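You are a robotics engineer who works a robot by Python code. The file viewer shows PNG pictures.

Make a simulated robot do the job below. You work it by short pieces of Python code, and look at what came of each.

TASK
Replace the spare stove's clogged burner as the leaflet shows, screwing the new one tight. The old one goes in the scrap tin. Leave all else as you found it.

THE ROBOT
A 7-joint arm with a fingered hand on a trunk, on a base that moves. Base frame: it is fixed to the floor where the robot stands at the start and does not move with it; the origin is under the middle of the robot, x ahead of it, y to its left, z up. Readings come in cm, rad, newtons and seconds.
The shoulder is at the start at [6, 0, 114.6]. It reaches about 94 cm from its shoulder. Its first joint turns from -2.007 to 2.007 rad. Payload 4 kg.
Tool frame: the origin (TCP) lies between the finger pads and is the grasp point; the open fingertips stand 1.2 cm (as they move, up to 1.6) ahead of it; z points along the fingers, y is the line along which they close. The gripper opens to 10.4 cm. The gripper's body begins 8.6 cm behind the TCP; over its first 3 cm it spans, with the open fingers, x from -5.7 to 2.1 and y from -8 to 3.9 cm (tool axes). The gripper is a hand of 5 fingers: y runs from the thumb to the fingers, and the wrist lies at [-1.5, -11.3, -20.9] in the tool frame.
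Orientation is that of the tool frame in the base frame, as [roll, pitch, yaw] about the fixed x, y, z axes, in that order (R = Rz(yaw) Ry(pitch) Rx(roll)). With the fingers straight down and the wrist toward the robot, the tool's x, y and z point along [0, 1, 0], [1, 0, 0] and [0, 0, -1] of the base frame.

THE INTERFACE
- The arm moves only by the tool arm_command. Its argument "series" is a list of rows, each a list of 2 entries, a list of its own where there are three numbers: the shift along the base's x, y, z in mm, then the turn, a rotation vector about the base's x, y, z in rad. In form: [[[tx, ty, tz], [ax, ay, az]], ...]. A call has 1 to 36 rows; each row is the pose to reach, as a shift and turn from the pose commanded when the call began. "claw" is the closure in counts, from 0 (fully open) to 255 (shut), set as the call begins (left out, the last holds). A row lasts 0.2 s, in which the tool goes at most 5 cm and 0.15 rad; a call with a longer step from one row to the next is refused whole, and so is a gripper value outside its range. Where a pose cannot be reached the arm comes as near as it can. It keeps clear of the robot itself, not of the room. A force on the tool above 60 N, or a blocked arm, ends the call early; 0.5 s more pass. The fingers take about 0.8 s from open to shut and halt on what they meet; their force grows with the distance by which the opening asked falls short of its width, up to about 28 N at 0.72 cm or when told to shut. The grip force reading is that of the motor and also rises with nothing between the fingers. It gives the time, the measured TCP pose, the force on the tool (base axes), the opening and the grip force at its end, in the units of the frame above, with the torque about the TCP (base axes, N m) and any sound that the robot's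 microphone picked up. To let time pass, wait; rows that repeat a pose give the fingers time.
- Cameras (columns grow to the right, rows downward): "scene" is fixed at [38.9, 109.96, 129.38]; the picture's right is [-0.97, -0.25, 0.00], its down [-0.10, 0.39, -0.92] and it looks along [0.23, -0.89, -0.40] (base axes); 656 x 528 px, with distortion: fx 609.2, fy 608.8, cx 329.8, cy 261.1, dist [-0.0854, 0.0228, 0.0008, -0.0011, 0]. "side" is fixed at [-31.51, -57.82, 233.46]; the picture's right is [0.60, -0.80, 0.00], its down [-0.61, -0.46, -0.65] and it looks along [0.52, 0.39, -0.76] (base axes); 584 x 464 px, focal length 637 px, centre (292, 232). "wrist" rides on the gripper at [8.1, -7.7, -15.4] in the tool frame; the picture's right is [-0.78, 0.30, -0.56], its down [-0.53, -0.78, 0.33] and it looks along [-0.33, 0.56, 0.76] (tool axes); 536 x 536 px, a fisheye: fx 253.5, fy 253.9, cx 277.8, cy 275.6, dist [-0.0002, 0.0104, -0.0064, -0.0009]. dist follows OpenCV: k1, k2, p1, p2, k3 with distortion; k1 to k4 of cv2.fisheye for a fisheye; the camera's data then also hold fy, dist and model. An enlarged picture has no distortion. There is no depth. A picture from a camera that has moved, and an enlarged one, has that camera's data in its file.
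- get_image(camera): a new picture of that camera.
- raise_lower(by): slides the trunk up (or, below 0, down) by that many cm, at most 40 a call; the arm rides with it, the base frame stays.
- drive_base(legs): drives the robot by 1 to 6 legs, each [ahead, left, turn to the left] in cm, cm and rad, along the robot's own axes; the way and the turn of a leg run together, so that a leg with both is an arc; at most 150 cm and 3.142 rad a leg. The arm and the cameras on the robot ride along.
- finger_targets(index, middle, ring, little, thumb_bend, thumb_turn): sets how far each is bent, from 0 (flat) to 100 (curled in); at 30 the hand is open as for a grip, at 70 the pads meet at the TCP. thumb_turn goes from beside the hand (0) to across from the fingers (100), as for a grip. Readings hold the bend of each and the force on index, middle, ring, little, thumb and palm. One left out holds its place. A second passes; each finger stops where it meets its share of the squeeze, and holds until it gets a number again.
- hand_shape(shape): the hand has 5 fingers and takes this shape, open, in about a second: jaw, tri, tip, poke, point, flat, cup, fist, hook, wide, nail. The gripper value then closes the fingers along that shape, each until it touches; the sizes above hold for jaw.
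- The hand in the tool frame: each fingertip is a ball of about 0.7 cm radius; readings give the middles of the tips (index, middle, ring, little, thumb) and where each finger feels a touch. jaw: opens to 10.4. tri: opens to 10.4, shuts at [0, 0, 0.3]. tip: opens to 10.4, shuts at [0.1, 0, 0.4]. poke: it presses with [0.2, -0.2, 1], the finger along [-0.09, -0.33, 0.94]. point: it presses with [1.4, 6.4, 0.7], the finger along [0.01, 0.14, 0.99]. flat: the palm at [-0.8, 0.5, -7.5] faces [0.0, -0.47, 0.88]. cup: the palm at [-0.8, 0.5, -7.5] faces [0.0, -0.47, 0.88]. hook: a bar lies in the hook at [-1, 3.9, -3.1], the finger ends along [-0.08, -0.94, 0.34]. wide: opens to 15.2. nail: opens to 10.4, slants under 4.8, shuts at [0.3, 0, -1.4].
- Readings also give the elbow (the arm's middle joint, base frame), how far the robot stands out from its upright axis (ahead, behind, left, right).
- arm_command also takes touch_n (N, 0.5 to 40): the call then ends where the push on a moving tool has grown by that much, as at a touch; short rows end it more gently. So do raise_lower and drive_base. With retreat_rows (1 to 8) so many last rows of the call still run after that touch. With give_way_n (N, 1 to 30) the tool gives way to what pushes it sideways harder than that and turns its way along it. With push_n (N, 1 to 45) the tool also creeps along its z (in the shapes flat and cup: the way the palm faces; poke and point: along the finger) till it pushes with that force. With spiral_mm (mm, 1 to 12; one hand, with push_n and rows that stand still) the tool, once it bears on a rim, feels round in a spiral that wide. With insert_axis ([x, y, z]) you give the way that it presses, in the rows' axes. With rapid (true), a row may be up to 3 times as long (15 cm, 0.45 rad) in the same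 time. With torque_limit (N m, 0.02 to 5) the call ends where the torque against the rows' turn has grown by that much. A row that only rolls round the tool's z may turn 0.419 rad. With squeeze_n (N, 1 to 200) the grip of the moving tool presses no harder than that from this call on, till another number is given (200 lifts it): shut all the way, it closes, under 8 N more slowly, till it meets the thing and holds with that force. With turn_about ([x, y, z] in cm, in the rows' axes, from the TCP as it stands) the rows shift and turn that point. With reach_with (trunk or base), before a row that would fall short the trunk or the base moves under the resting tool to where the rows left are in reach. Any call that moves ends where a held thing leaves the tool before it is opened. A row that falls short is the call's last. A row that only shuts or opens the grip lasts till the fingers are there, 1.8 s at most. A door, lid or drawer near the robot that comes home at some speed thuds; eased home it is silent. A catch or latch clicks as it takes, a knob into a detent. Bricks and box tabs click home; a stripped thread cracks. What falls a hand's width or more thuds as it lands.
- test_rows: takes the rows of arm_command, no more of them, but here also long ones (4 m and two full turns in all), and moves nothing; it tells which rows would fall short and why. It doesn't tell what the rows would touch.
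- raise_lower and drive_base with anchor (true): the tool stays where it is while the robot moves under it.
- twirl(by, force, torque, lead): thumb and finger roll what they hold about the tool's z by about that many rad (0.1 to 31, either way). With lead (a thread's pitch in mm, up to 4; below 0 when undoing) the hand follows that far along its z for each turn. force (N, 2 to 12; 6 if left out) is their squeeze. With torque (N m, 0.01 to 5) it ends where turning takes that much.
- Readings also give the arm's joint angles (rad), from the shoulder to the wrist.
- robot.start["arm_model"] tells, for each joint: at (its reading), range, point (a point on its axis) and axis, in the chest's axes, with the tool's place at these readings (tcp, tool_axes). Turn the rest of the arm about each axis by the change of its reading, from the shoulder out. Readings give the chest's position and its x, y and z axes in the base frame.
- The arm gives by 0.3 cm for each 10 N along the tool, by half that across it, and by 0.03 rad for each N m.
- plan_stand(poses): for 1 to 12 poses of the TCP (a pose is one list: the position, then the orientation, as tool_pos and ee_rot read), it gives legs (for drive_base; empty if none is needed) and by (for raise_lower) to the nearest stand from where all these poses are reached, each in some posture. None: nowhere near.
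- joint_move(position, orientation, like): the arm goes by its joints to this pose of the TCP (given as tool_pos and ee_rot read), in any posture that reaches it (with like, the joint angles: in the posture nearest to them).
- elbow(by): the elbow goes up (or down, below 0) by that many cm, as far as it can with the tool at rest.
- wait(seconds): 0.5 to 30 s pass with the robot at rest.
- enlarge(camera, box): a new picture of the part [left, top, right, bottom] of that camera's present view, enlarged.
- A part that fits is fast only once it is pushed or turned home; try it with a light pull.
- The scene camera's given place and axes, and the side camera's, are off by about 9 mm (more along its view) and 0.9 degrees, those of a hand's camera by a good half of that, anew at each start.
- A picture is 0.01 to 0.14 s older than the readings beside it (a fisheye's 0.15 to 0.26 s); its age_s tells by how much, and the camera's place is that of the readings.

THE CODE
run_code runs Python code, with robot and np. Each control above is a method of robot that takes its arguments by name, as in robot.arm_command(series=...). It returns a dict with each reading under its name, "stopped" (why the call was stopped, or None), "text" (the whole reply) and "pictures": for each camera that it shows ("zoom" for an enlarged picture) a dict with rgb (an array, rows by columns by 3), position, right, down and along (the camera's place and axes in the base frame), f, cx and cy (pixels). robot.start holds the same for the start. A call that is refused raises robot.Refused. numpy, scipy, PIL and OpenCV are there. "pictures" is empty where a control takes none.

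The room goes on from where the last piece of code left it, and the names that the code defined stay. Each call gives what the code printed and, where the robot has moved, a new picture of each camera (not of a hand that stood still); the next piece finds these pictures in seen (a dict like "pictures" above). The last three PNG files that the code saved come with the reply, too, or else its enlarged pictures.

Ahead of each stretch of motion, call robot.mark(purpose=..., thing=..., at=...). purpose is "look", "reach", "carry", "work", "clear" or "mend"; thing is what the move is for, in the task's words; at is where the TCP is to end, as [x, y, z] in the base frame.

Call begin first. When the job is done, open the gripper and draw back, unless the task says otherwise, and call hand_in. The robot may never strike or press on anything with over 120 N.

Request:
begin()

```text
The code runs in /workdir/runs/start0.
time: 0.0
tool_pos: [28.73, -34.81, 101.12]
ee_rot: [-3.141, 0.001, 1.57]
contact_force: [-0.5, 0.8, -0.8]
wrist_torque: [-0.01, 0.03, 0.0]
gripper_width: 10.36
grasp_force: 0.1
shape: jaw
bend: [30.0, 30.0, 30.0, 30.0, 30.0, 97.0]
finger forces: [0.1, 0.0, 0.0, 0.0, 0.0, 0.0]
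fingertips: [[0.59, 5.84, 0.33], [-1.06, 5.91, 0.4], [-2.75, 5.86, 0.03], [-4.35, 5.71, -1.93], [0.01, -5.91, 0.13]]
joint angles: [0.394, 0.703, -1.133, 1.969, -1.733, -1.297, 0.962]
elbow: [26.92, -8.99, 141.51]
trunk travel left (down, up): [-72.6, 26.4]
robot x, y, heading: [-0.04, -0.12, 0.003]
stands out: [36.3, 27.6, 27.6, 41.7]
chest position: [0.05, -0.04, 114.65]
chest axes: [[1.0, 0.0, -0.0009], [0.0, 1.0, 0.0004], [0.0009, -0.0004, 1.0]]
at 0 s; pictures: scene, wrist, side
```

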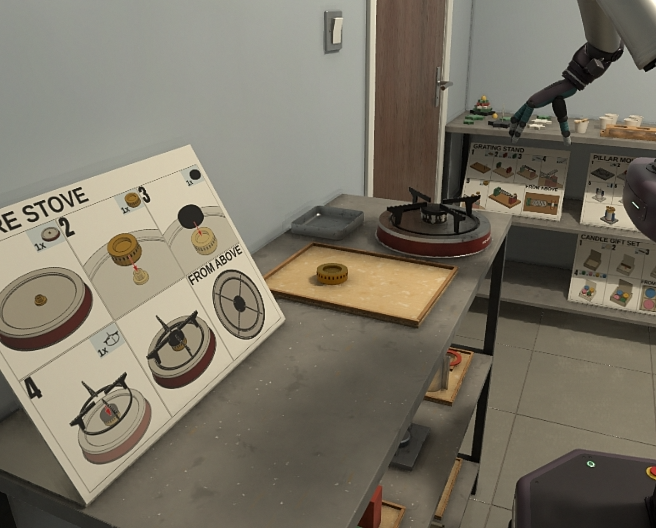

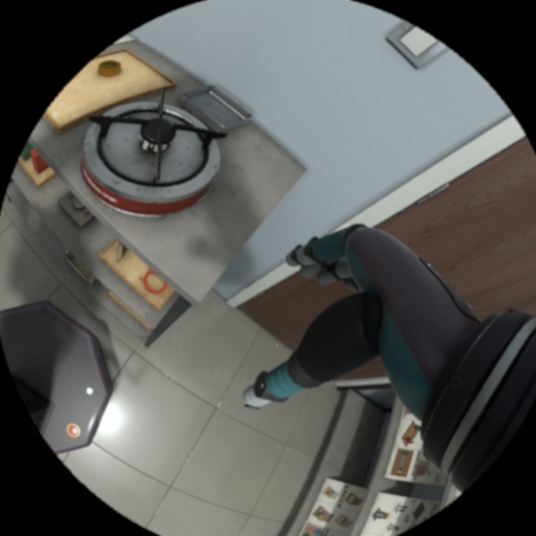

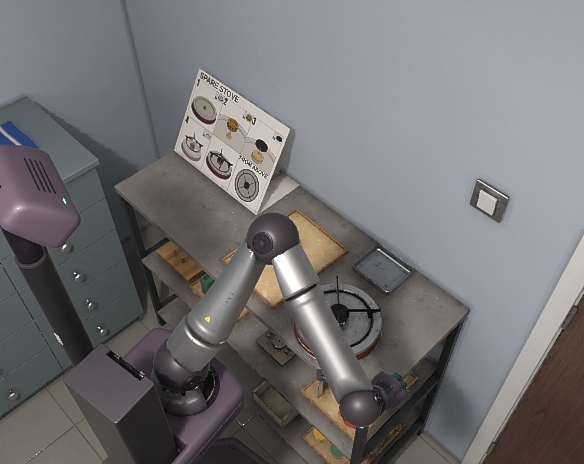

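```python
from PIL import Image
def sv(r,name):
    p=r['pictures']['zoom'] if 'pictures' in r else r
    Image.fromarray(p['rgb']).save(name); return p
z1=sv(robot.enlarge(camera='scene',box=[0,140,290,510]),'a.png')
z2=sv(robot.enlarge(camera='side',box=[165,60,305,220]),'b.png')
z3=sv(robot.enlarge(camera='scene',box=[365,165,505,275]),'c.png')
print({k:v for k,v in z3.items() if k!='rgb'}, z3['rgb'].shape)
print(robot.start.keys())
print(robot.start['arm_model'])
```

```text
{'position': array([ 38.9 , 109.96, 129.38]), 'right': array([-0.9681, -0.2505,  0.    ]), 'down': array([-0.0997,  0.3854, -0.9174]), 'along': array([ 0.2298, -0.8881, -0.3981]), 'f': 2816.9, 'cx': -162.9, 'cy': 455.8, 'age_s': 0.028} (527, 656, 3)
dict_keys(['stopped', 'text', 'time', 'tool_pos', 'ee_rot', 'contact_force', 'wrist_torque', 'gripper_width', 'grasp_force', 'shape', 'bend', 'finger forces', 'fingertips', 'joint angles', 'elbow', 'trunk travel left (down, up)', 'robot x, y, heading', 'stands out', 'chest position', 'chest axes', 'pictures', 'arm_model'])
{'at': [0.39375, 0.70337, -1.13307, 1.9696, -1.73398, -1.29591, 0.9608], 'range': [[-1.95477, 1.95477], [-0.31416, 2.70526], [-2.56563, 2.56563], [0.03491, 2.6529], [-2.86234, 2.86234], [-2.00713, 2.00713], [-3.00197, 3.00197]], 'point': [[5.9, 0.04, -9.98], [5.89, 0.05, 0.02], [12.16, -2.55, 8.03], [26.77, -8.62, 26.73], [23.68, -17.46, 20.59], [17.1, -36.24, 7.53], [21.32, -36.24, 1.94]], 'axis': [[0.0009, -0.0004, -1.0], [0.3836, 0.9235, 0.0], [0.5966, -0.2478, 0.7633], [0.8011, 0.1263, -0.5851], [-0.2765, -0.7889, -0.5488], [-0.654, 0.5729, -0.4941], [0.6027, -0.0002, -0.7979]], 'slides': [False, False, False, False, False, False, False], 'tcp': [28.47, -34.74, -13.38], 'tool_axes': [[0.0002, 1.0, -0.0001], [1.0, -0.0002, 0.0011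], [0.0011, -0.0001, -1.0]]}
at 0 s; pictures: a.png, b.png, c.png
```

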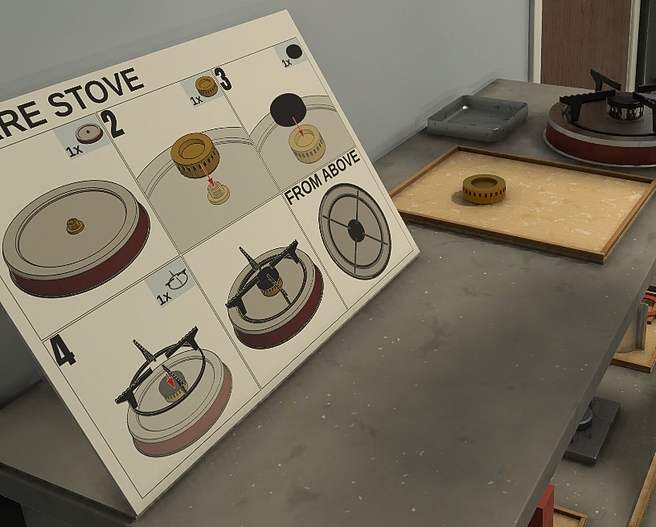

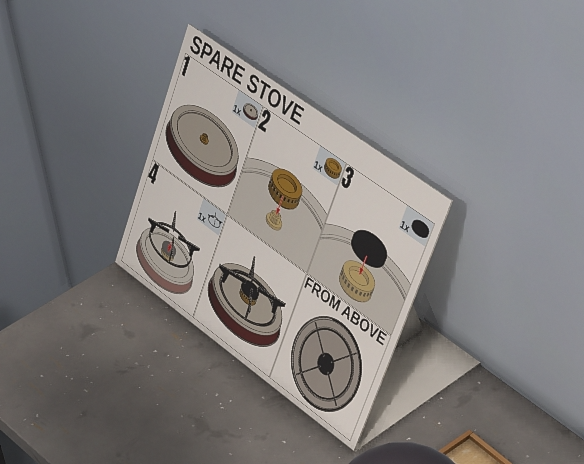

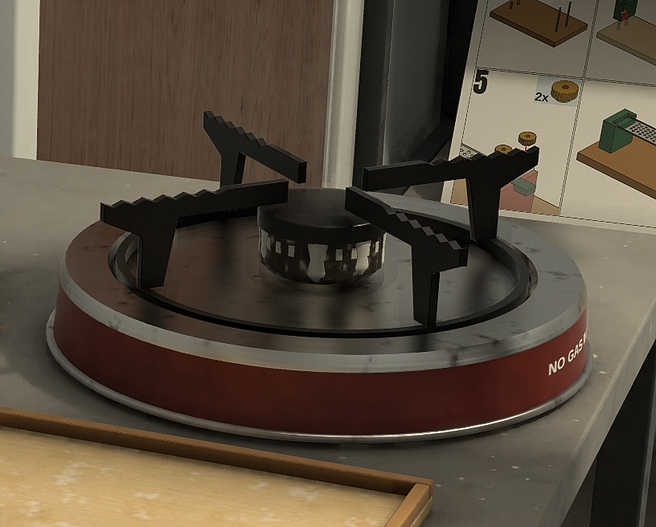

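```python
z4=sv(robot.enlarge(camera='scene',box=[80,170,240,300]),'a.png')
z5=sv(robot.enlarge(camera='scene',box=[130,250,280,400]),'b.png')
z6=sv(robot.enlarge(camera='scene',box=[40,320,190,480]),'c.png')
```

```text
at 0 s; pictures: a.png, b.png, c.png
```

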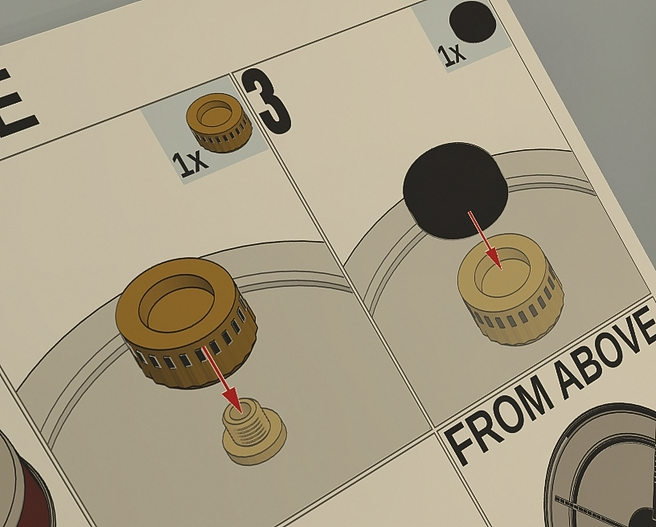

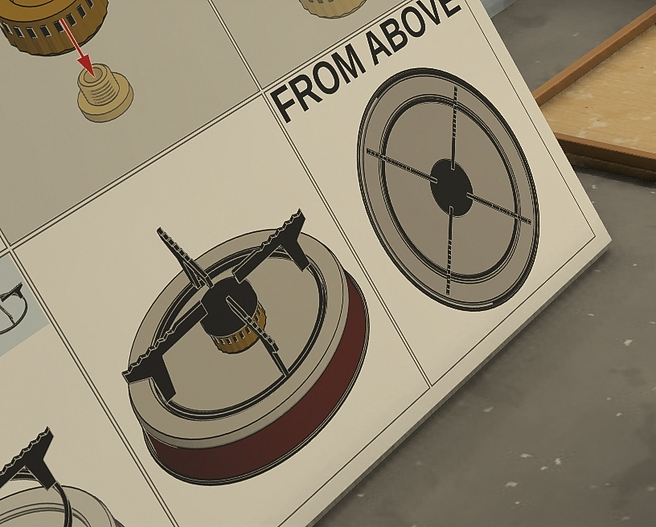

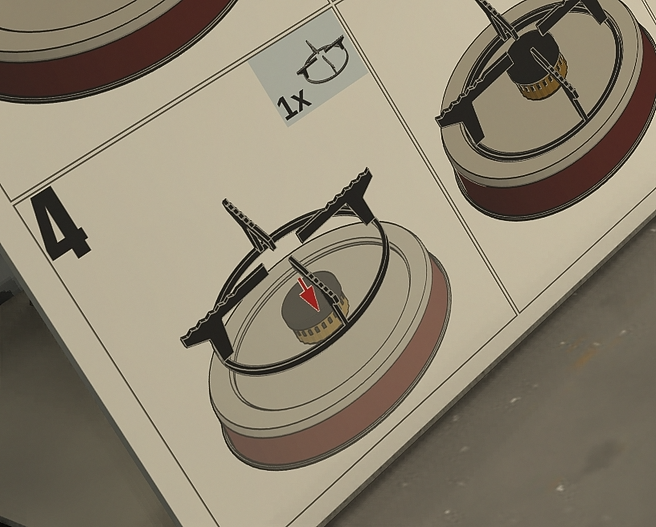

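```python
z7=sv(robot.enlarge(camera='side',box=[285,235,425,365]),'a.png')
z8=sv(robot.enlarge(camera='wrist',box=[70,70,240,230]),'b.png')
z9=sv(robot.enlarge(camera='scene',box=[278,200,388,300]),'c.png')
for z in (z7,z8,z9): print({k:v for k,v in z.items() if k!='rgb'}, z['rgb'].shape)
for c,z in robot.start['pictures'].items(): print(c,{k:v for k,v in z.items() if k!='rgb'}, z['rgb'].shape)
```

```text
{'position': array([-31.51, -57.82, 233.46]), 'right': array([ 0.5997, -0.8003,  0.    ]), 'down': array([-0.6087, -0.4561, -0.6492]), 'along': array([ 0.5195,  0.3893, -0.7606]), 'f': 2275.1, 'cx': 67.1, 'cy': -10.7, 'age_s': 0.038} (464, 584, 3)
{'position': array([ 20.94, -26.68, 116.59]), 'right': array([ 0.2965, -0.7772,  0.555 ]), 'down': array([-0.7775, -0.534 , -0.3323]), 'along': array([ 0.5546, -0.333 , -0.7626]), 'f': 269.0, 'cx': 576.6, 'cy': 576.6, 'age_s': 0.183} (536, 536, 3)
{'position': array([ 38.9 , 109.96, 129.38]), 'right': array([-0.9681, -0.2505,  0.    ]), 'down': array([-0.0997,  0.3854, -0.9174]), 'along': array([ 0.2298, -0.8881, -0.3981]), 'f': 3204.8, 'cx': 311.0, 'cy': 322.3, 'age_s': 0.028} (527, 656, 3)
scene {'position': array([ 38.9 , 109.96, 129.38]), 'right': array([-0.9681, -0.2505,  0.    ]), 'down': array([-0.0997,  0.3854, -0.9174]), 'along': array([ 0.2298, -0.8881, -0.3981]), 'f': 609.2, 'cx': 329.8, 'cy': 261.1, 'fy': 608.8, 'dist': array([-0.0854,  0.0228,  0.0008, -0.0011,  0.    ]), 'model': 'radial', 'age_s': 0.028} (528, 656, 3)
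wrist {'position': array([ 20.94, -26.68, 116.59]), 'right': array([ 0.2965, -0.7772,  0.555 ]), 'down': array([-0.7775, -0.534 , -0.3323]), 'along': array([ 0.5546, -0.333 , -0.7626]), 'f': 253.5, 'cx': 277.8, 'cy': 275.6, 'fy': 253.9, 'dist': array([-0.0002,  0.0104, -0.0064, -0.0009]), 'model': 'fisheye', 'age_s': 0.183} (536, 536, 3)
side {'position': array([-31.51, -57.82, 233.46]), 'right': array([ 0.5997, -0.8003,  0.    ]), 'down': array([-0.6087, -0.4561, -0.6492]), 'along': array([ 0.5195,  0.3893, -0.7606]), 'f': 637.4, 'cx': 292.0, 'cy': 232.0, 'age_s': 0.038} (464, 584, 3)
at 0 s; pictures: a.png, b.png, c.png
```

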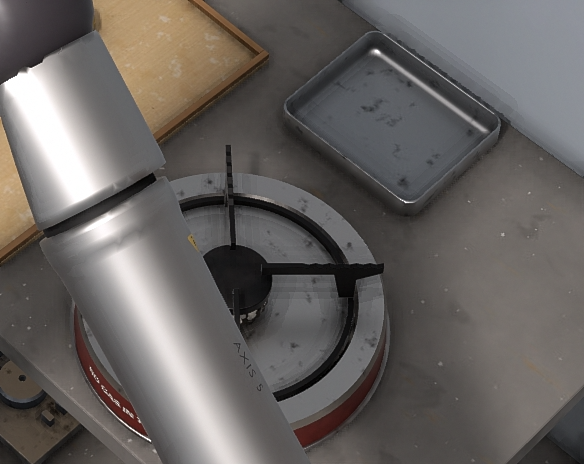

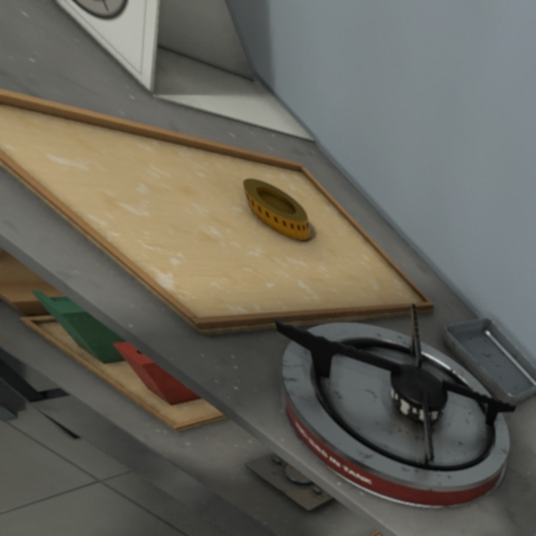

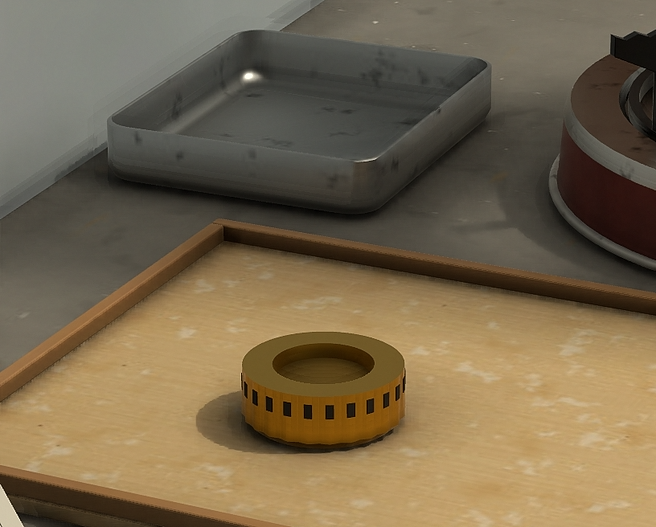

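```python
import cv2
from scipy.spatial.transform import Rotation as Rot
from scipy.optimize import least_squares
np.set_printoptions(precision=2,suppress=True,linewidth=150)
def axes(p): return np.array([p['right'],p['down'],p['along']],float)
def ray(p,u,v):
    m=p.get('model')
    K=np.array([[p['f'],0,p['cx']],[0,p.get('fy',p['f']),p['cy']],[0,0,1.]])
    pt=np.array([[[u,v]]],float)
    if m=='fisheye': x,y=cv2.fisheye.undistortPoints(pt,K,np.array(p['dist'],float))[0,0]
    elif m=='radial': x,y=cv2.undistortPoints(pt,K,np.array(p['dist'],float))[0,0]
    else: x,y=(u-p['cx'])/p['f'],(v-p['cy'])/p['f']
    d=np.array([x,y,1])@axes(p)
    return np.array(p['position'],float),d/np.linalg.norm(d)
def proj(p,X):
    X=np.atleast_2d(np.array(X,float))
    c=(X-p['position'])@axes(p).T
    m=p.get('model')
    K=np.array([[p['f'],0,p['cx']],[0,p.get('fy',p['f']),p['cy']],[0,0,1.]])
    if m=='fisheye': return cv2.fisheye.projectPoints(c.reshape(-1,1,3),np.zeros(3),np.zeros(3),K,np.array(p['dist'],float))[0].reshape(-1,2)
    if m=='radial': return cv2.projectPoints(c,np.zeros(3),np.zeros(3),K,np.array(p['dist'],float))[0].reshape(-1,2)
    return np.c_[p['cx']+p['f']*c[:,0]/c[:,2],p['cy']+p['f']*c[:,1]/c[:,2]]
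def tri(*obs):
    A=np.zeros((3,3));b=np.zeros(3);R=[ray(*o) for o in obs]
    for o,d in R:
        M=np.eye(3)-np.outer(d,d);A+=M;b+=M@o
    X=np.linalg.solve(A,b)
    return X,np.array([np.linalg.norm(np.cross(X-o,d)) for o,d in R])
def onz(p,u,v,z):
    o,d=ray(p,u,v); return o+d*(z-o[2])/d[2]
print('A out',tri((z3,101,205),(z7,229,146)),tri((z3,101,205),(z7,229,146),(z8,415,304)))
print('B out',tri((z3,205,112),(z7,384,265)),tri((z3,205,112),(z7,384,265),(z8,515,406)))
print('A in',tri((z3,288,182),(z7,233,247)))
print('B in',tri((z3,305,162),(z7,262,265)))
print('C in',tri((z3,364,168),(z7,237,290)))
print('D out',tri((z3,467,250),(z8,277,323)))
print('tray corner',tri((z9,218,221),(z7,268,54)),tri((z9,218,221),(z7,268,54),(z8,433,305)))
print('burner',tri((z9,323,363),(z8,276,200)))
print('tin',tri((z9,108,120),(z7,375,31)),tri((z9,250,30),(z7,500,121)),tri((z9,490,62),(z7,409,204)),tri((z9,362,160),(z7,285,105)))
```

```text
A out (array([58.2 , -5.1 , 91.74]), array([1.55, 1.55])) (array([58.23, -5.04, 91.93]), array([1.68, 1.43, 0.29]))
B out (array([ 55.88, -20.39,  91.75]), array([1.68, 1.68])) (array([ 55.91, -20.23,  91.97]), array([1.82, 1.55, 0.35]))
A in (array([ 50.76, -10.46,  91.64]), array([1.53, 1.53]))
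B in (array([ 50.42, -13.15,  91.86]), array([1.68, 1.68]))
C in (array([ 47.68, -12.84,  91.8 ]), array([1.56, 1.56]))
D out (array([42.08, -2.78, 91.59]), array([0.98, 0.98]))
tray corner (array([72.34,  0.09, 84.91]), array([1.63, 1.63])) (array([72.3 ,  0.21, 85.03]), array([1.66, 1.6 , 0.16]))
burner (array([63.38, 15.39, 86.09]), array([0.68, 0.68]))
tin (array([78.76, -6.27, 86.26]), array([1.63, 1.63])) (array([ 76.58, -19.29,  86.23]), array([1.83, 1.83])) (array([ 65.42, -17.52,  86.14]), array([1.7, 1.7])) (array([67.79, -4.42, 86.2 ]), array([1.65, 1.65]))
at 0 s; pictures: none, as the robot has not moved
```

```python
def Rof(r): return Rot.from_euler('xyz',r['ee_rot']).as_matrix()
def tips(r): return np.array(r['tool_pos'])+np.array(r['fingertips'])@Rof(r).T
S=robot.start
from PIL import ImageDraw
def mk(p,pts,name,col='red',r=3):
    im=Image.fromarray(p['rgb']);d=ImageDraw.Draw(im)
    for u,v in proj(p,pts): d.ellipse([u-r,v-r,u+r,v+r],outline=col)
    im.save(name)
h1=robot.enlarge(camera='scene',box=[490,65,600,160])['pictures']['zoom']
h2=robot.enlarge(camera='wrist',box=[220,220,400,420])['pictures']['zoom']
h3=robot.enlarge(camera='wrist',box=[110,95,210,195])['pictures']['zoom']
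mk(h1,tips(S),'a.png');mk(h2,tips(S),'b.png');sv(h3,'c.png')
print(proj(h1,tips(S)),proj(h2,tips(S)))
```

```text
[[103.69 394.45]
 [101.56 388.33]
 [103.46 372.24]
 [111.88 320.61]
 [392.37 401.23]] [[202.1  103.41]
 [232.83 125.57]
 [269.28 145.89]
 [332.95 154.52]
 [107.97 429.59]]
at 0 s; pictures: a.png, b.png, c.png
```

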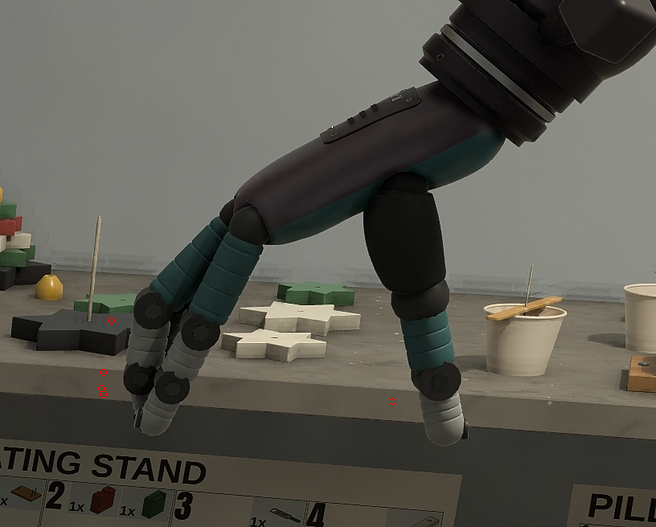

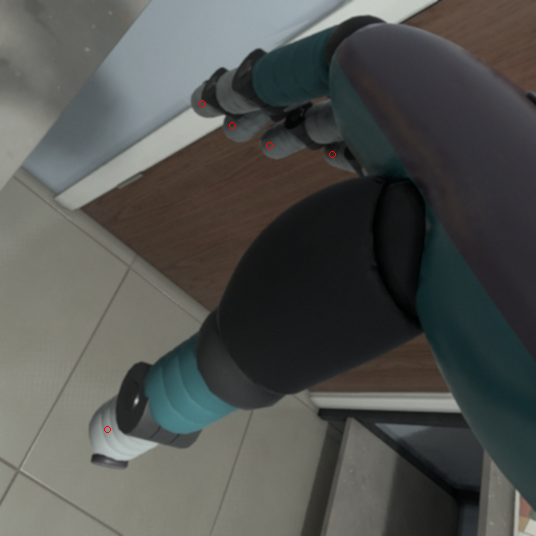

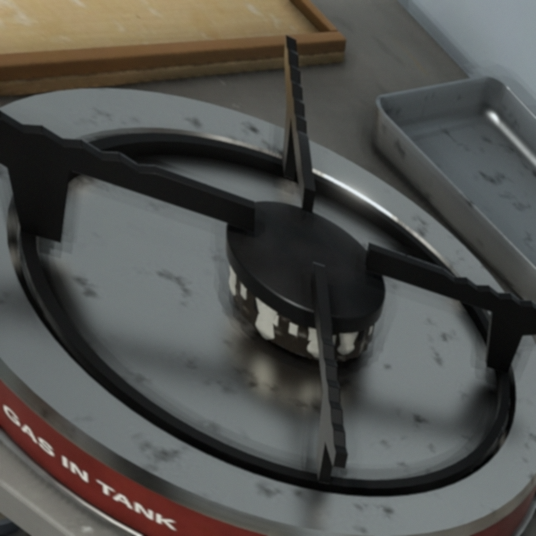

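```python
CAM={'scene':np.zeros(6),'side':np.zeros(6),'wrist':np.zeros(6)}
WR=np.array([[-0.78,0.30,-0.56],[-0.53,-0.78,0.33],[-0.33,0.56,0.76]])
def which(p):
    if np.allclose(p['position'],[38.9,109.96,129.38],atol=.05): return 'scene'
    if np.allclose(p['position'],[-31.51,-57.82,233.46],atol=.05): return 'side'
    return 'wrist'
def cor(p,C=None):
    C=C or CAM; c=C[which(p)]; A=axes(p)
    q=dict(p); q['position']=np.array(p['position'])+c[3:]@A
    B=Rot.from_rotvec(c[:3]).as_matrix()@A
    q['right'],q['down'],q['along']=B
    return q
OBS=[];KNOWN={};SAMEZ=[]
def ob(n,p,u,v,s=2): OBS.append((n,p,u,v,s))
T=tips(S);KNOWN['i0']=T[0];KNOWN['t0']=T[4];KNOWN['m0']=T[1]
ob('t0',h1,444,425,4);ob('i0',h1,156,416,4);ob('i0',h2,206,101,4);ob('m0',h2,238,126,4);ob('t0',h2,110,431,6)
for n,l in dict(Ao=[(z3,101,205),(z7,229,146),(h3,291,37)],Bo=[(z3,205,112),(z7,384,265),(z8,515,406)],Co=[(z3,538,148),(h3,341,462)],Do=[(z3,467,250),(z8,277,323)],
  Ai=[(z3,288,182),(z7,233,247),(h3,310,190)],Bi=[(z3,305,162),(z7,262,265),(h3,371,245)],Ci=[(z3,364,168),(z7,237,290),(h3,319,264)],Di=[(z3,347,188),(h3,255,203)],
  tr1=[(z9,218,221),(z7,268,54),(h3,346,40)],tr2=[(z3,432,483),(z8,195,321)],nb=[(z9,323,363),(z8,276,200)]).items():
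    for o in l: ob(n,*o)
SAMEZ+=[['Ao','Bo','Co','Do'],['Ai','Bi','Ci','Di'],['tr1','tr2']]
PTS={}
def BA(verbose=True):
    names=sorted({o[0] for o in OBS}-set(KNOWN))
    x0=[CAM[k] for k in ('scene','side','wrist')]
    for n in names:
        x0.append(PTS[n] if n in PTS else tri(*[(cor(o[1]),o[2],o[3]) for o in OBS if o[0]==n])[0])
    x0=np.concatenate(x0)
    def un(x):
        C={k:x[6*i:6*i+6] for i,k in enumerate(('scene','side','wrist'))}
        P={n:x[18+3*i:21+3*i] for i,n in enumerate(names)};P.update(KNOWN);return C,P
    def f(x):
        C,P=un(x);r=[];cache={}
        for n,p,u,v,s in OBS:
            if id(p) not in cache: cache[id(p)]=cor(p,C)
            r+=list((proj(cache[id(p)],P[n])[0]-[u,v])/s)
        for k,s in (('scene',1),('side',1),('wrist',.5)):
            r+=list(C[k][:3]/(0.012*s))+list(C[k][3:]/(np.array([.6,.6,1.])*s))
        for g in SAMEZ:
            for n in g[1:]: r.append((P[n][2]-P[g[0]][2])/0.05)
        return np.array(r)
    s=least_squares(f,x0,loss='soft_l1',f_scale=2,x_scale='jac');C,P=un(s.x);CAM.update(C);PTS.update(P)
    if verbose:
        for k in C: print(k,np.degrees(C[k][:3]),C[k][3:])
        for n in names: print(n,P[n],np.array([np.hypot(*s.fun[2*i:2*i+2])*o[4] for i,o in enumerate(OBS) if o[0]==n]))
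        print('cost',s.cost)
BA()
for a in 'ABCD':
    d=PTS[a+'o']-PTS[a+'i'];print(a,np.degrees(np.arctan2(d[1],d[0])),np.linalg.norm(d))
print(np.mean([PTS[a+'i'] for a in 'ABCD'],0),np.mean([PTS[a+'o'] for a in 'ABCD'],0))
```

```text
scene [-0.36  0.82  0.12] [-0.13 -0.04 -0.39]
side [ 0.25  0.23 -0.22] [-0.06 -0.02  0.17]
wrist [-0.09  0.05 -0.1 ] [-0.11  0.08  0.26]
Ai [ 51.35 -10.18  91.82] [2.37 2.04 0.92]
Ao [58.74 -4.68 91.74] [0.6  0.9  0.59]
Bi [ 51.03 -12.97  91.84] [1.97 1.73 1.87]
Bo [ 56.53 -20.07  91.75] [0.47 0.3  0.4 ]
Ci [ 48.26 -12.56  91.84] [1.1  0.58 0.42]
Co [ 40.85 -18.1   91.73] [1.28 1.25]
Di [48.73 -9.69 91.82] [0.41 0.08]
Do [43.11 -2.75 91.74] [0.46 0.33]
nb [64.58 15.7  86.27] [0.49 1.86]
tr1 [72.88  0.49 84.84] [0.55 0.92 0.79]
tr2 [43.33  5.94 84.86] [0.68 0.45]
cost 6.24529563502396
A 36.650465972855244 9.203838900463658
B -52.20363000244115 8.977728345711478
C -143.20744135712826 9.2572556257672
D 128.9940963404539 8.927326946735338
[ 49.84 -11.35  91.83] [ 49.81 -11.4   91.74]
at 0 s; pictures: none, as the robot has not moved
```

```python
def zoom(cam,box): return robot.enlarge(camera=cam,box=[int(round(b)) for b in box])['pictures']['zoom']
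def circ(c,r,z,n=90):
    t=np.linspace(0,2*np.pi,n);return np.c_[c[0]+r*np.cos(t),c[1]+r*np.sin(t),np.full(n,z)]
def show(p,name,curves=(),pts=(),gain=1,gamma=1,up=1):
    a=(np.clip((p['rgb']/255.)**gamma*gain,0,1)*255).astype(np.uint8)
    im=Image.fromarray(a)
    if up!=1: im=im.resize((a.shape[1]*up,a.shape[0]*up),Image.BICUBIC)
    d=ImageDraw.Draw(im);q=cor(p)
    cols=['red','lime','cyan','yellow','magenta','orange']
    for i,c in enumerate(curves):
        for u,v in (proj(q,c)+.5)*up-.5: d.ellipse([u-.6,v-.6,u+.6,v+.6],fill=cols[i%6])
    if len(pts):
        for u,v in (proj(q,pts)+.5)*up-.5: d.ellipse([u-3,v-3,u+3,v+3],outline='red')
    im.save(name)
k1=zoom('scene',[400,182,470,238])
show(k1,'a.png',gamma=.55,up=2)
show(z3,'b.png',gamma=.6,up=2)
k2=zoom('wrist',[130,110,180,160]);show(k2,'c.png',gamma=.6)
```

```text
at 0 s; pictures: a.png, b.png, c.png
```

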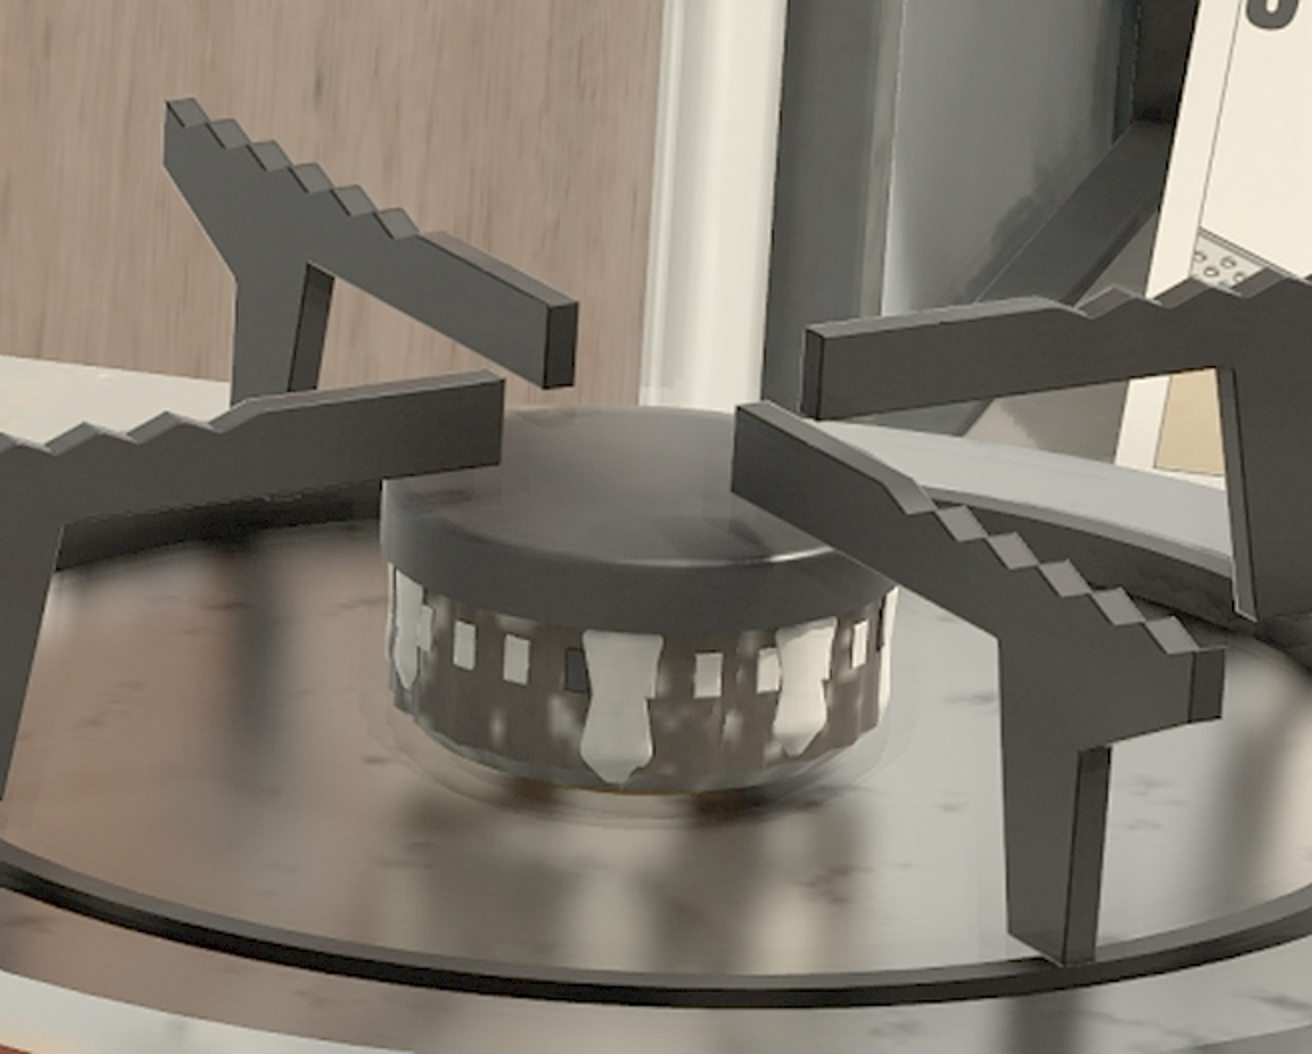

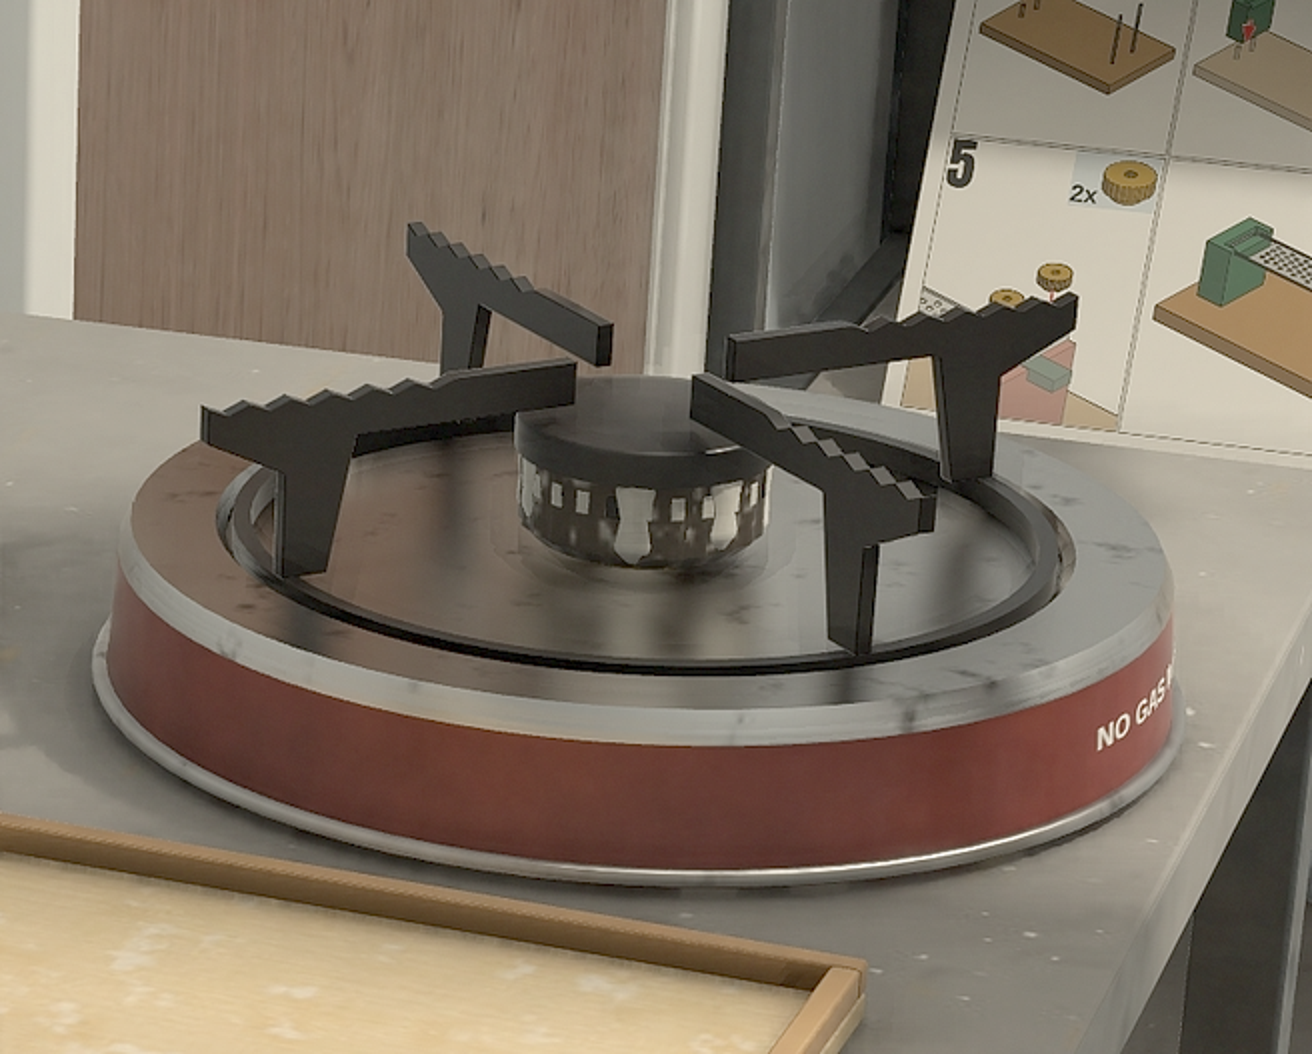

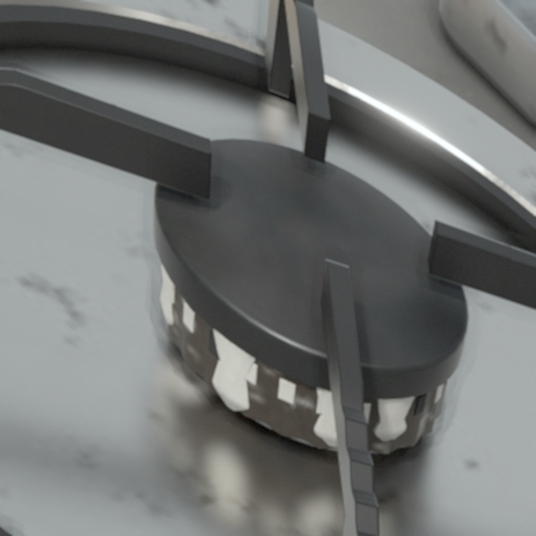

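```python
def fitc(p,uv,c=None,z=None,r=None,init=(50,-11,3,90)):
    q=cor(p)
    def un(x): return (c if c is not None else x[:2]),(r if r is not None else x[2]),(z if z is not None else x[3])
    def f(x):
        cc,rr,zz=un(x)
        return np.r_[[np.linalg.norm(onz(q,u,v,zz)[:2]-cc)-rr for u,v in uv],1e-5*(x-init)]
    s=least_squares(f,np.array(init,float));return un(s.x),np.abs(s.fun).max().round(3)
C0=np.array([49.83,-11.38])
H=lambda l:[(u/2-.25,v/2-.25) for u,v in l]
print('cap top',fitc(k1,H([(382,490),(450,538),(640,566),(800,556),(640,406),(520,412)]),c=C0))
print('cap bot',fitc(k1,H([(382,550),(450,600),(640,632),(800,620),(893,580)]),c=C0))
print('burner bot',fitc(k1,H([(390,705),(450,755),(640,792),(800,770),(880,722)]),c=C0))
print('cap top wrist',fitc(k2,[(156,200),(240,140),(350,173),(467,305),(400,368),(300,345),(200,278)],c=C0))
print('rim out',fitc(z3,H([(132,510),(300,660),(700,708),(1000,670),(1165,570),(850,390)]),c=C0,init=(50,-11,11,87)))
print('rim in',fitc(z3,H([(218,520),(400,645),(700,674),(950,648),(1074,560),(900,440)]),c=C0,init=(50,-11,9,87)))
print('base',fitc(z3,H([(92,680),(300,828),(700,885),(1000,850),(1185,720)]),c=C0,init=(50,-11,11,84)))
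print('newb top',fitc(z9,[(242,363),(323,332),(405,363),(323,397)],r=2.7,init=(64,15,2.7,86)), fitc(z9,[(242,363),(323,332),(405,363),(323,397)],z=86.27,init=(64,15,2.7,86)))
print('newb hole',fitc(z9,[(273,363),(323,343),(374,363),(323,384)],z=86.27,init=(64,15,2.7,86)))
print('newb bot',fitc(z9,[(245,420),(323,447),(402,420),(280,441),(365,441)],c=PTS['nb'][:2],init=(64,15,2.7,84)))
print('tin',[tri((cor(z9),*a),(cor(z7),*b))[0] for a,b in [((108,120),(375,31)),((250,30),(500,121)),((490,62),(409,204)),((362,160),(285,105))]])
sc=cor(S['pictures']['scene']);sd=cor(S['pictures']['side'])
print('tray',onz(sc,418,322,84.85),onz(sc,458,267,84.85),onz(sc,314,243,84.85),onz(sd,296,210,84.85),onz(cor(z8),303,166,84.85))
print('table',[onz(sd,u,v,83.6) for u,v in [(469,310),(115,187),(175,150),(361,427)]],onz(sc,512,215,83.6),onz(sc,343,194,83.6))
print('leaflet',onz(sd,257,214,83.6),onz(sd,175,150,83.6),onz(sd,299,186,83.6),tri((sc,190,145),(sd,290,128)))
```

```text
cap top ((array([ 49.83, -11.38]), np.float64(2.924600258661335), np.float64(90.28193243419004)), np.float64(0.143))
cap bot ((array([ 49.83, -11.38]), np.float64(2.8740954928350746), np.float64(89.52612438847547)), np.float64(0.082))
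burner bot ((array([ 49.83, -11.38]), np.float64(2.7095549369217524), np.float64(87.64118633650045)), np.float64(0.135))
cap top wrist ((array([ 49.83, -11.38]), np.float64(2.8336628721647896), np.float64(90.32890548110176)), np.float64(0.055))
rim out ((array([ 49.83, -11.38]), np.float64(11.61001107064451), np.float64(87.72110556864605)), np.float64(0.58))
rim in ((array([ 49.83, -11.38]), np.float64(9.49534834337846), np.float64(87.60083566955792)), np.float64(0.275))
base ((array([ 49.83, -11.38]), np.float64(12.267391560836248), np.float64(84.04437447701206)), np.float64(0.158))
newb top ((array([64.5 , 15.97]), 2.7, np.float64(86.37569779113052)), np.float64(0.02)) ((array([64.56, 15.74]), np.float64(2.7064600959799145), 86.27), np.float64(0.02))
newb hole ((array([64.57, 15.7 ]), np.float64(1.6927518808816586), 86.27), np.float64(0.004))
newb bot ((array([64.58, 15.7 ]), np.float64(2.6968367179768253), np.float64(84.46708940099445)), np.float64(0.04))
tin [array([79.39, -5.76, 86.19]), array([ 77.3 , -18.83,  86.16]), array([ 66.08, -17.15,  86.12]), array([68.37, -4.01, 86.16])]
tray [47.61 28.54 84.85] [43.32  5.87 84.85] [72.31  1.08 84.85] [76.62 22.68 84.85] [76.61 22.44 84.85]
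table [array([ 76.04, -37.73,  83.6 ]), array([50.36, 77.12, 83.6 ]), array([75.09, 73.67, 83.6 ]), array([ 29.55, -32.04,  83.6 ])] [ 33.35 -31.33  83.6 ] [ 75.98 -37.37  83.6 ]
leaflet [68.84 32.22 83.6 ] [75.09 73.67 83.6 ] [86.63 28.89 83.6 ] (array([ 82.81,  29.49, 110.38]), array([0.17, 0.17]))
at 0 s; pictures: none, as the robot has not moved
```

```python
def Rd(psi):
    a=np.radians(psi);y=np.array([np.cos(a),np.sin(a),0]);z=np.array([0,0,-1.]);return np.c_[np.cross(y,z),y,z]
def psi_of(R): return np.degrees(np.arctan2(R[1,1],R[0,1]))
CMD={'p':np.array(S['tool_pos'],float),'R':Rof(S)}
LAST=S
def rowof(p,R): return [[float(v) for v in (np.array(p)-CMD['p'])*10],[float(v) for v in Rot.from_matrix(R@CMD['R'].T).as_rotvec()]]
def brief(r):
    print('t',r['time'],'stop',r['stopped'],'| p',np.array(r['tool_pos']),'psi %.1f'%psi_of(Rof(r)),'F',r['contact_force'],'T',r['wrist_torque'],'w',r['gripper_width'],'g',r['grasp_force'],'ff',r['finger forces'])
    extra=[l for l in r['text'].split('\n') if not any(l.startswith(k) for k in ('time','tool_pos','ee_rot','contact_force','wrist_torque','gripper_width','grasp_force','shape','bend','finger forces','fingertips','joint angles','elbow','trunk travel','robot x','stands out','chest'))]
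    if extra: print('   ',extra)
def plan(way,psi=None,R=None,v=3.5,w=0.11,n=None,rs=(0,1),blend=3.):
    P=[CMD['p']]+[np.array(a,float) for a in way]
    Q=[P[0]]
    for i in range(1,len(P)-1):
        a,b,c=P[i-1],P[i],P[i+1];la,lc=np.linalg.norm(a-b),np.linalg.norm(c-b)
        a2=b+(a-b)/la*min(blend,la/2);c2=b+(c-b)/lc*min(blend,lc/2)
        Q+=[(1-t)**2*a2+2*t*(1-t)*b+t*t*c2 for t in np.linspace(0,1,9)]
    Q.append(P[-1]);Q=np.array(Q);s=np.r_[0,np.cumsum(np.linalg.norm(np.diff(Q,axis=0),axis=1)+1e-9)]
    R1=R if R is not None else (Rd(psi) if psi is not None else CMD['R'])
    rv=Rot.from_matrix(R1@CMD['R'].T).as_rotvec()
    if n is None: n=int(min(36,max(2,np.ceil(1.5*s[-1]/v),np.ceil(1.5*np.linalg.norm(rv)/w/(rs[1]-rs[0])))))
    out=[]
    sm=lambda t:(lambda u:u*u*(3-2*u))(np.clip(t,0,1))
    for k in range(1,n+1):
        t=k/n;p=np.array([np.interp(sm(t)*s[-1],s,Q[:,j]) for j in range(3)])
        out.append((p,Rot.from_rotvec(rv*sm((t-rs[0])/(rs[1]-rs[0]))).as_matrix()@CMD['R']))
    return out
def run(poses,quiet=False,**kw):
    global LAST
    r=robot.arm_command(series=[rowof(*a) for a in poses],**kw);LAST=r
    if r['stopped'] or kw.get('push_n') or kw.get('give_way_n'): CMD['p']=np.array(r['tool_pos'],float);CMD['R']=Rof(r)
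    else: CMD['p'],CMD['R']=np.array(poses[-1][0],float),poses[-1][1]
    if not quiet: brief(r)
    return r
def hold(n=1,**kw): return run([(CMD['p'],CMD['R'])]*n,**kw)
def claw(w): return int(round(255*(1-w/10.4)))
def test(poses): 
    r=robot.test_rows(series=[rowof(*a) for a in poses]);print(r['text'])
u=lambda a:np.array([np.cos(np.radians(a)),np.sin(np.radians(a)),0])
G=np.r_[C0,0]+4.0*u(-52.7)
test([(G+[0,0,97],Rd(37.3)),(G+[0,0,91.6],Rd(37.3)),(G+[0,0,99],Rd(37.3)),([58,39,99],Rd(37.3)),([58,39,88],Rd(37.3))])
for sg in (1,-1):
    test([(np.r_[C0,95],Rd(0))]+[(np.r_[C0,89.3],Rd(sg*a)) for a in range(0,171,10)])
test([([72.8,-11.4,95],Rd(0)),([72.8,-11.4,86],Rd(0)),([64.6,15.7,95],Rd(0)),([64.6,15.7,86],Rd(0))])
```

```text
every row is in reach
fingertips at the last pose, as now bent (base frame): [[62.1, 43.0, 87.8], [63.2, 41.7, 87.7], [64.2, 40.4, 88.1], [65.0, 39.1, 90.0], [53.1, 35.4, 87.9]]
every row is in reach
fingertips at the last pose, as now bent (base frame): [[43.8, -10.9, 89.1], [44.0, -9.3, 89.0], [44.3, -7.6, 89.4], [44.8, -6.1, 91.3], [55.5, -12.4, 89.2]]
every row is in reach
fingertips at the last pose, as now bent (base frame): [[44.1, -13.0, 89.1], [43.7, -11.3, 89.0], [43.4, -9.6, 89.4], [43.3, -8.1, 91.3], [55.5, -10.3, 89.2]]
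every row is in reach
fingertips at the last pose, as now bent (base frame): [[70.2, 16.3, 85.8], [70.3, 14.6, 85.7], [70.3, 12.9, 86.1], [70.1, 11.4, 88.0], [58.5, 15.7, 85.9]]
at 0 s; pictures: scene, wrist, side
```

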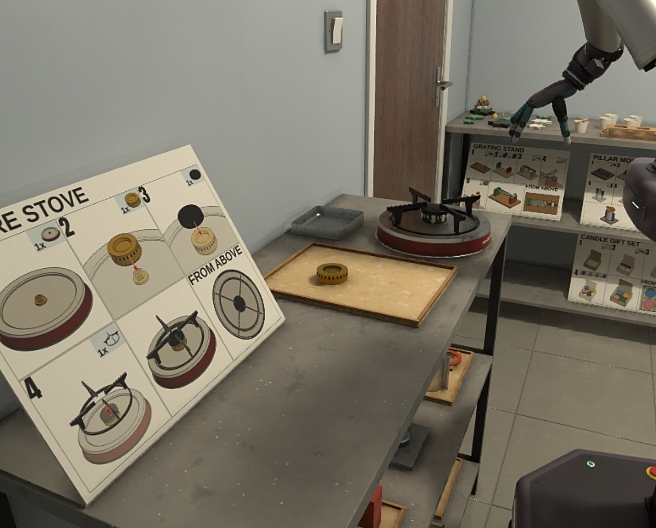

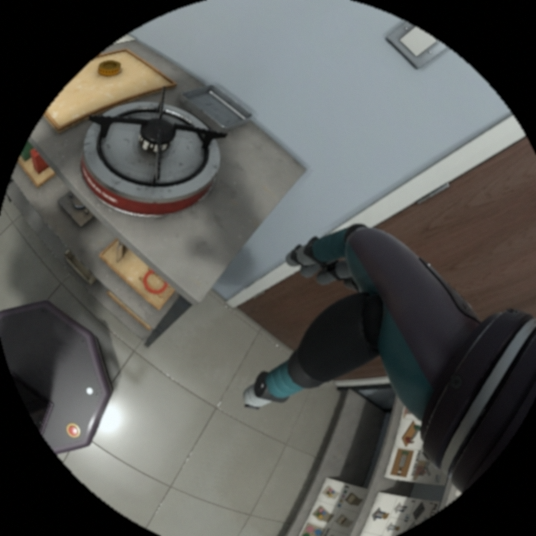

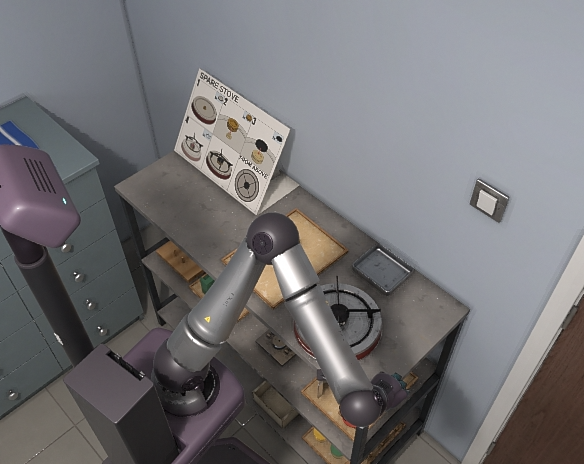

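```python
robot.mark(purpose='reach',thing='pan support',at=[float(G[0]),float(G[1]),91.6])
r=robot.hand_shape(shape='tri');brief(r);print(r['fingertips'])
r=run(plan([G+[-2,-2,99.5],G+[0,0,95]],psi=37.3),claw=claw(3.0));print(r['fingertips'],r['joint angles'])
r1=r
w1=zoom('wrist',[170,200,370,400]);s1=zoom('scene',[375,150,485,240]);d1=zoom('side',[290,265,390,365])
show(w1,'a.png',pts=np.r_[tips(r),[PTS[a+b] for a in 'ABCD' for b in 'io']],gamma=.7,up=2)
show(s1,'b.png',pts=np.r_[tips(r),[PTS[a+b] for a in 'ABCD' for b in 'io']],gamma=.7,up=2)
show(d1,'c.png',pts=np.r_[tips(r),[PTS[a+b] for a in 'ABCD' for b in 'io']],gamma=.7)
```

```text
t 0.9 stop None | p [ 28.71 -34.84 101.12] psi -0.0 F [-0.3, -0.7, -0.1] T [-0.01, -0.02, 0.0] w 10.21 g 0.1 ff [0.0, 0.0, 0.0, 0.0, 0.0, 0.0]
[[0.82, 5.85, 0.38], [-0.87, 5.91, 0.4], [-2.51, -0.82, -5.03], [-3.64, -0.87, -5.66], [0.01, -5.91, 0.13]]
t 5.1 stop None | p [ 52.13 -14.26  95.03] psi 37.0 F [-0.2, 0.0, 0.6] T [0.0, 0.02, -0.01] w 2.98 g 0.1 ff [0.1, 0.0, 0.0, 0.0, 0.0, 0.1]
    ["joints allow a turn about the tool's z of: [1.222, -4.887]"]
[[0.85, 2.2, 0.48], [-0.7, 2.17, 0.54], [-2.48, -0.72, -5.51], [-3.55, -0.76, -6.3], [-0.03, -2.25, 0.31]] [-0.084, 0.841, -0.841, 1.782, -1.649, -1.155, 0.995]
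at 5 s; pictures: scene, wrist, side, a.png, b.png, c.png
```

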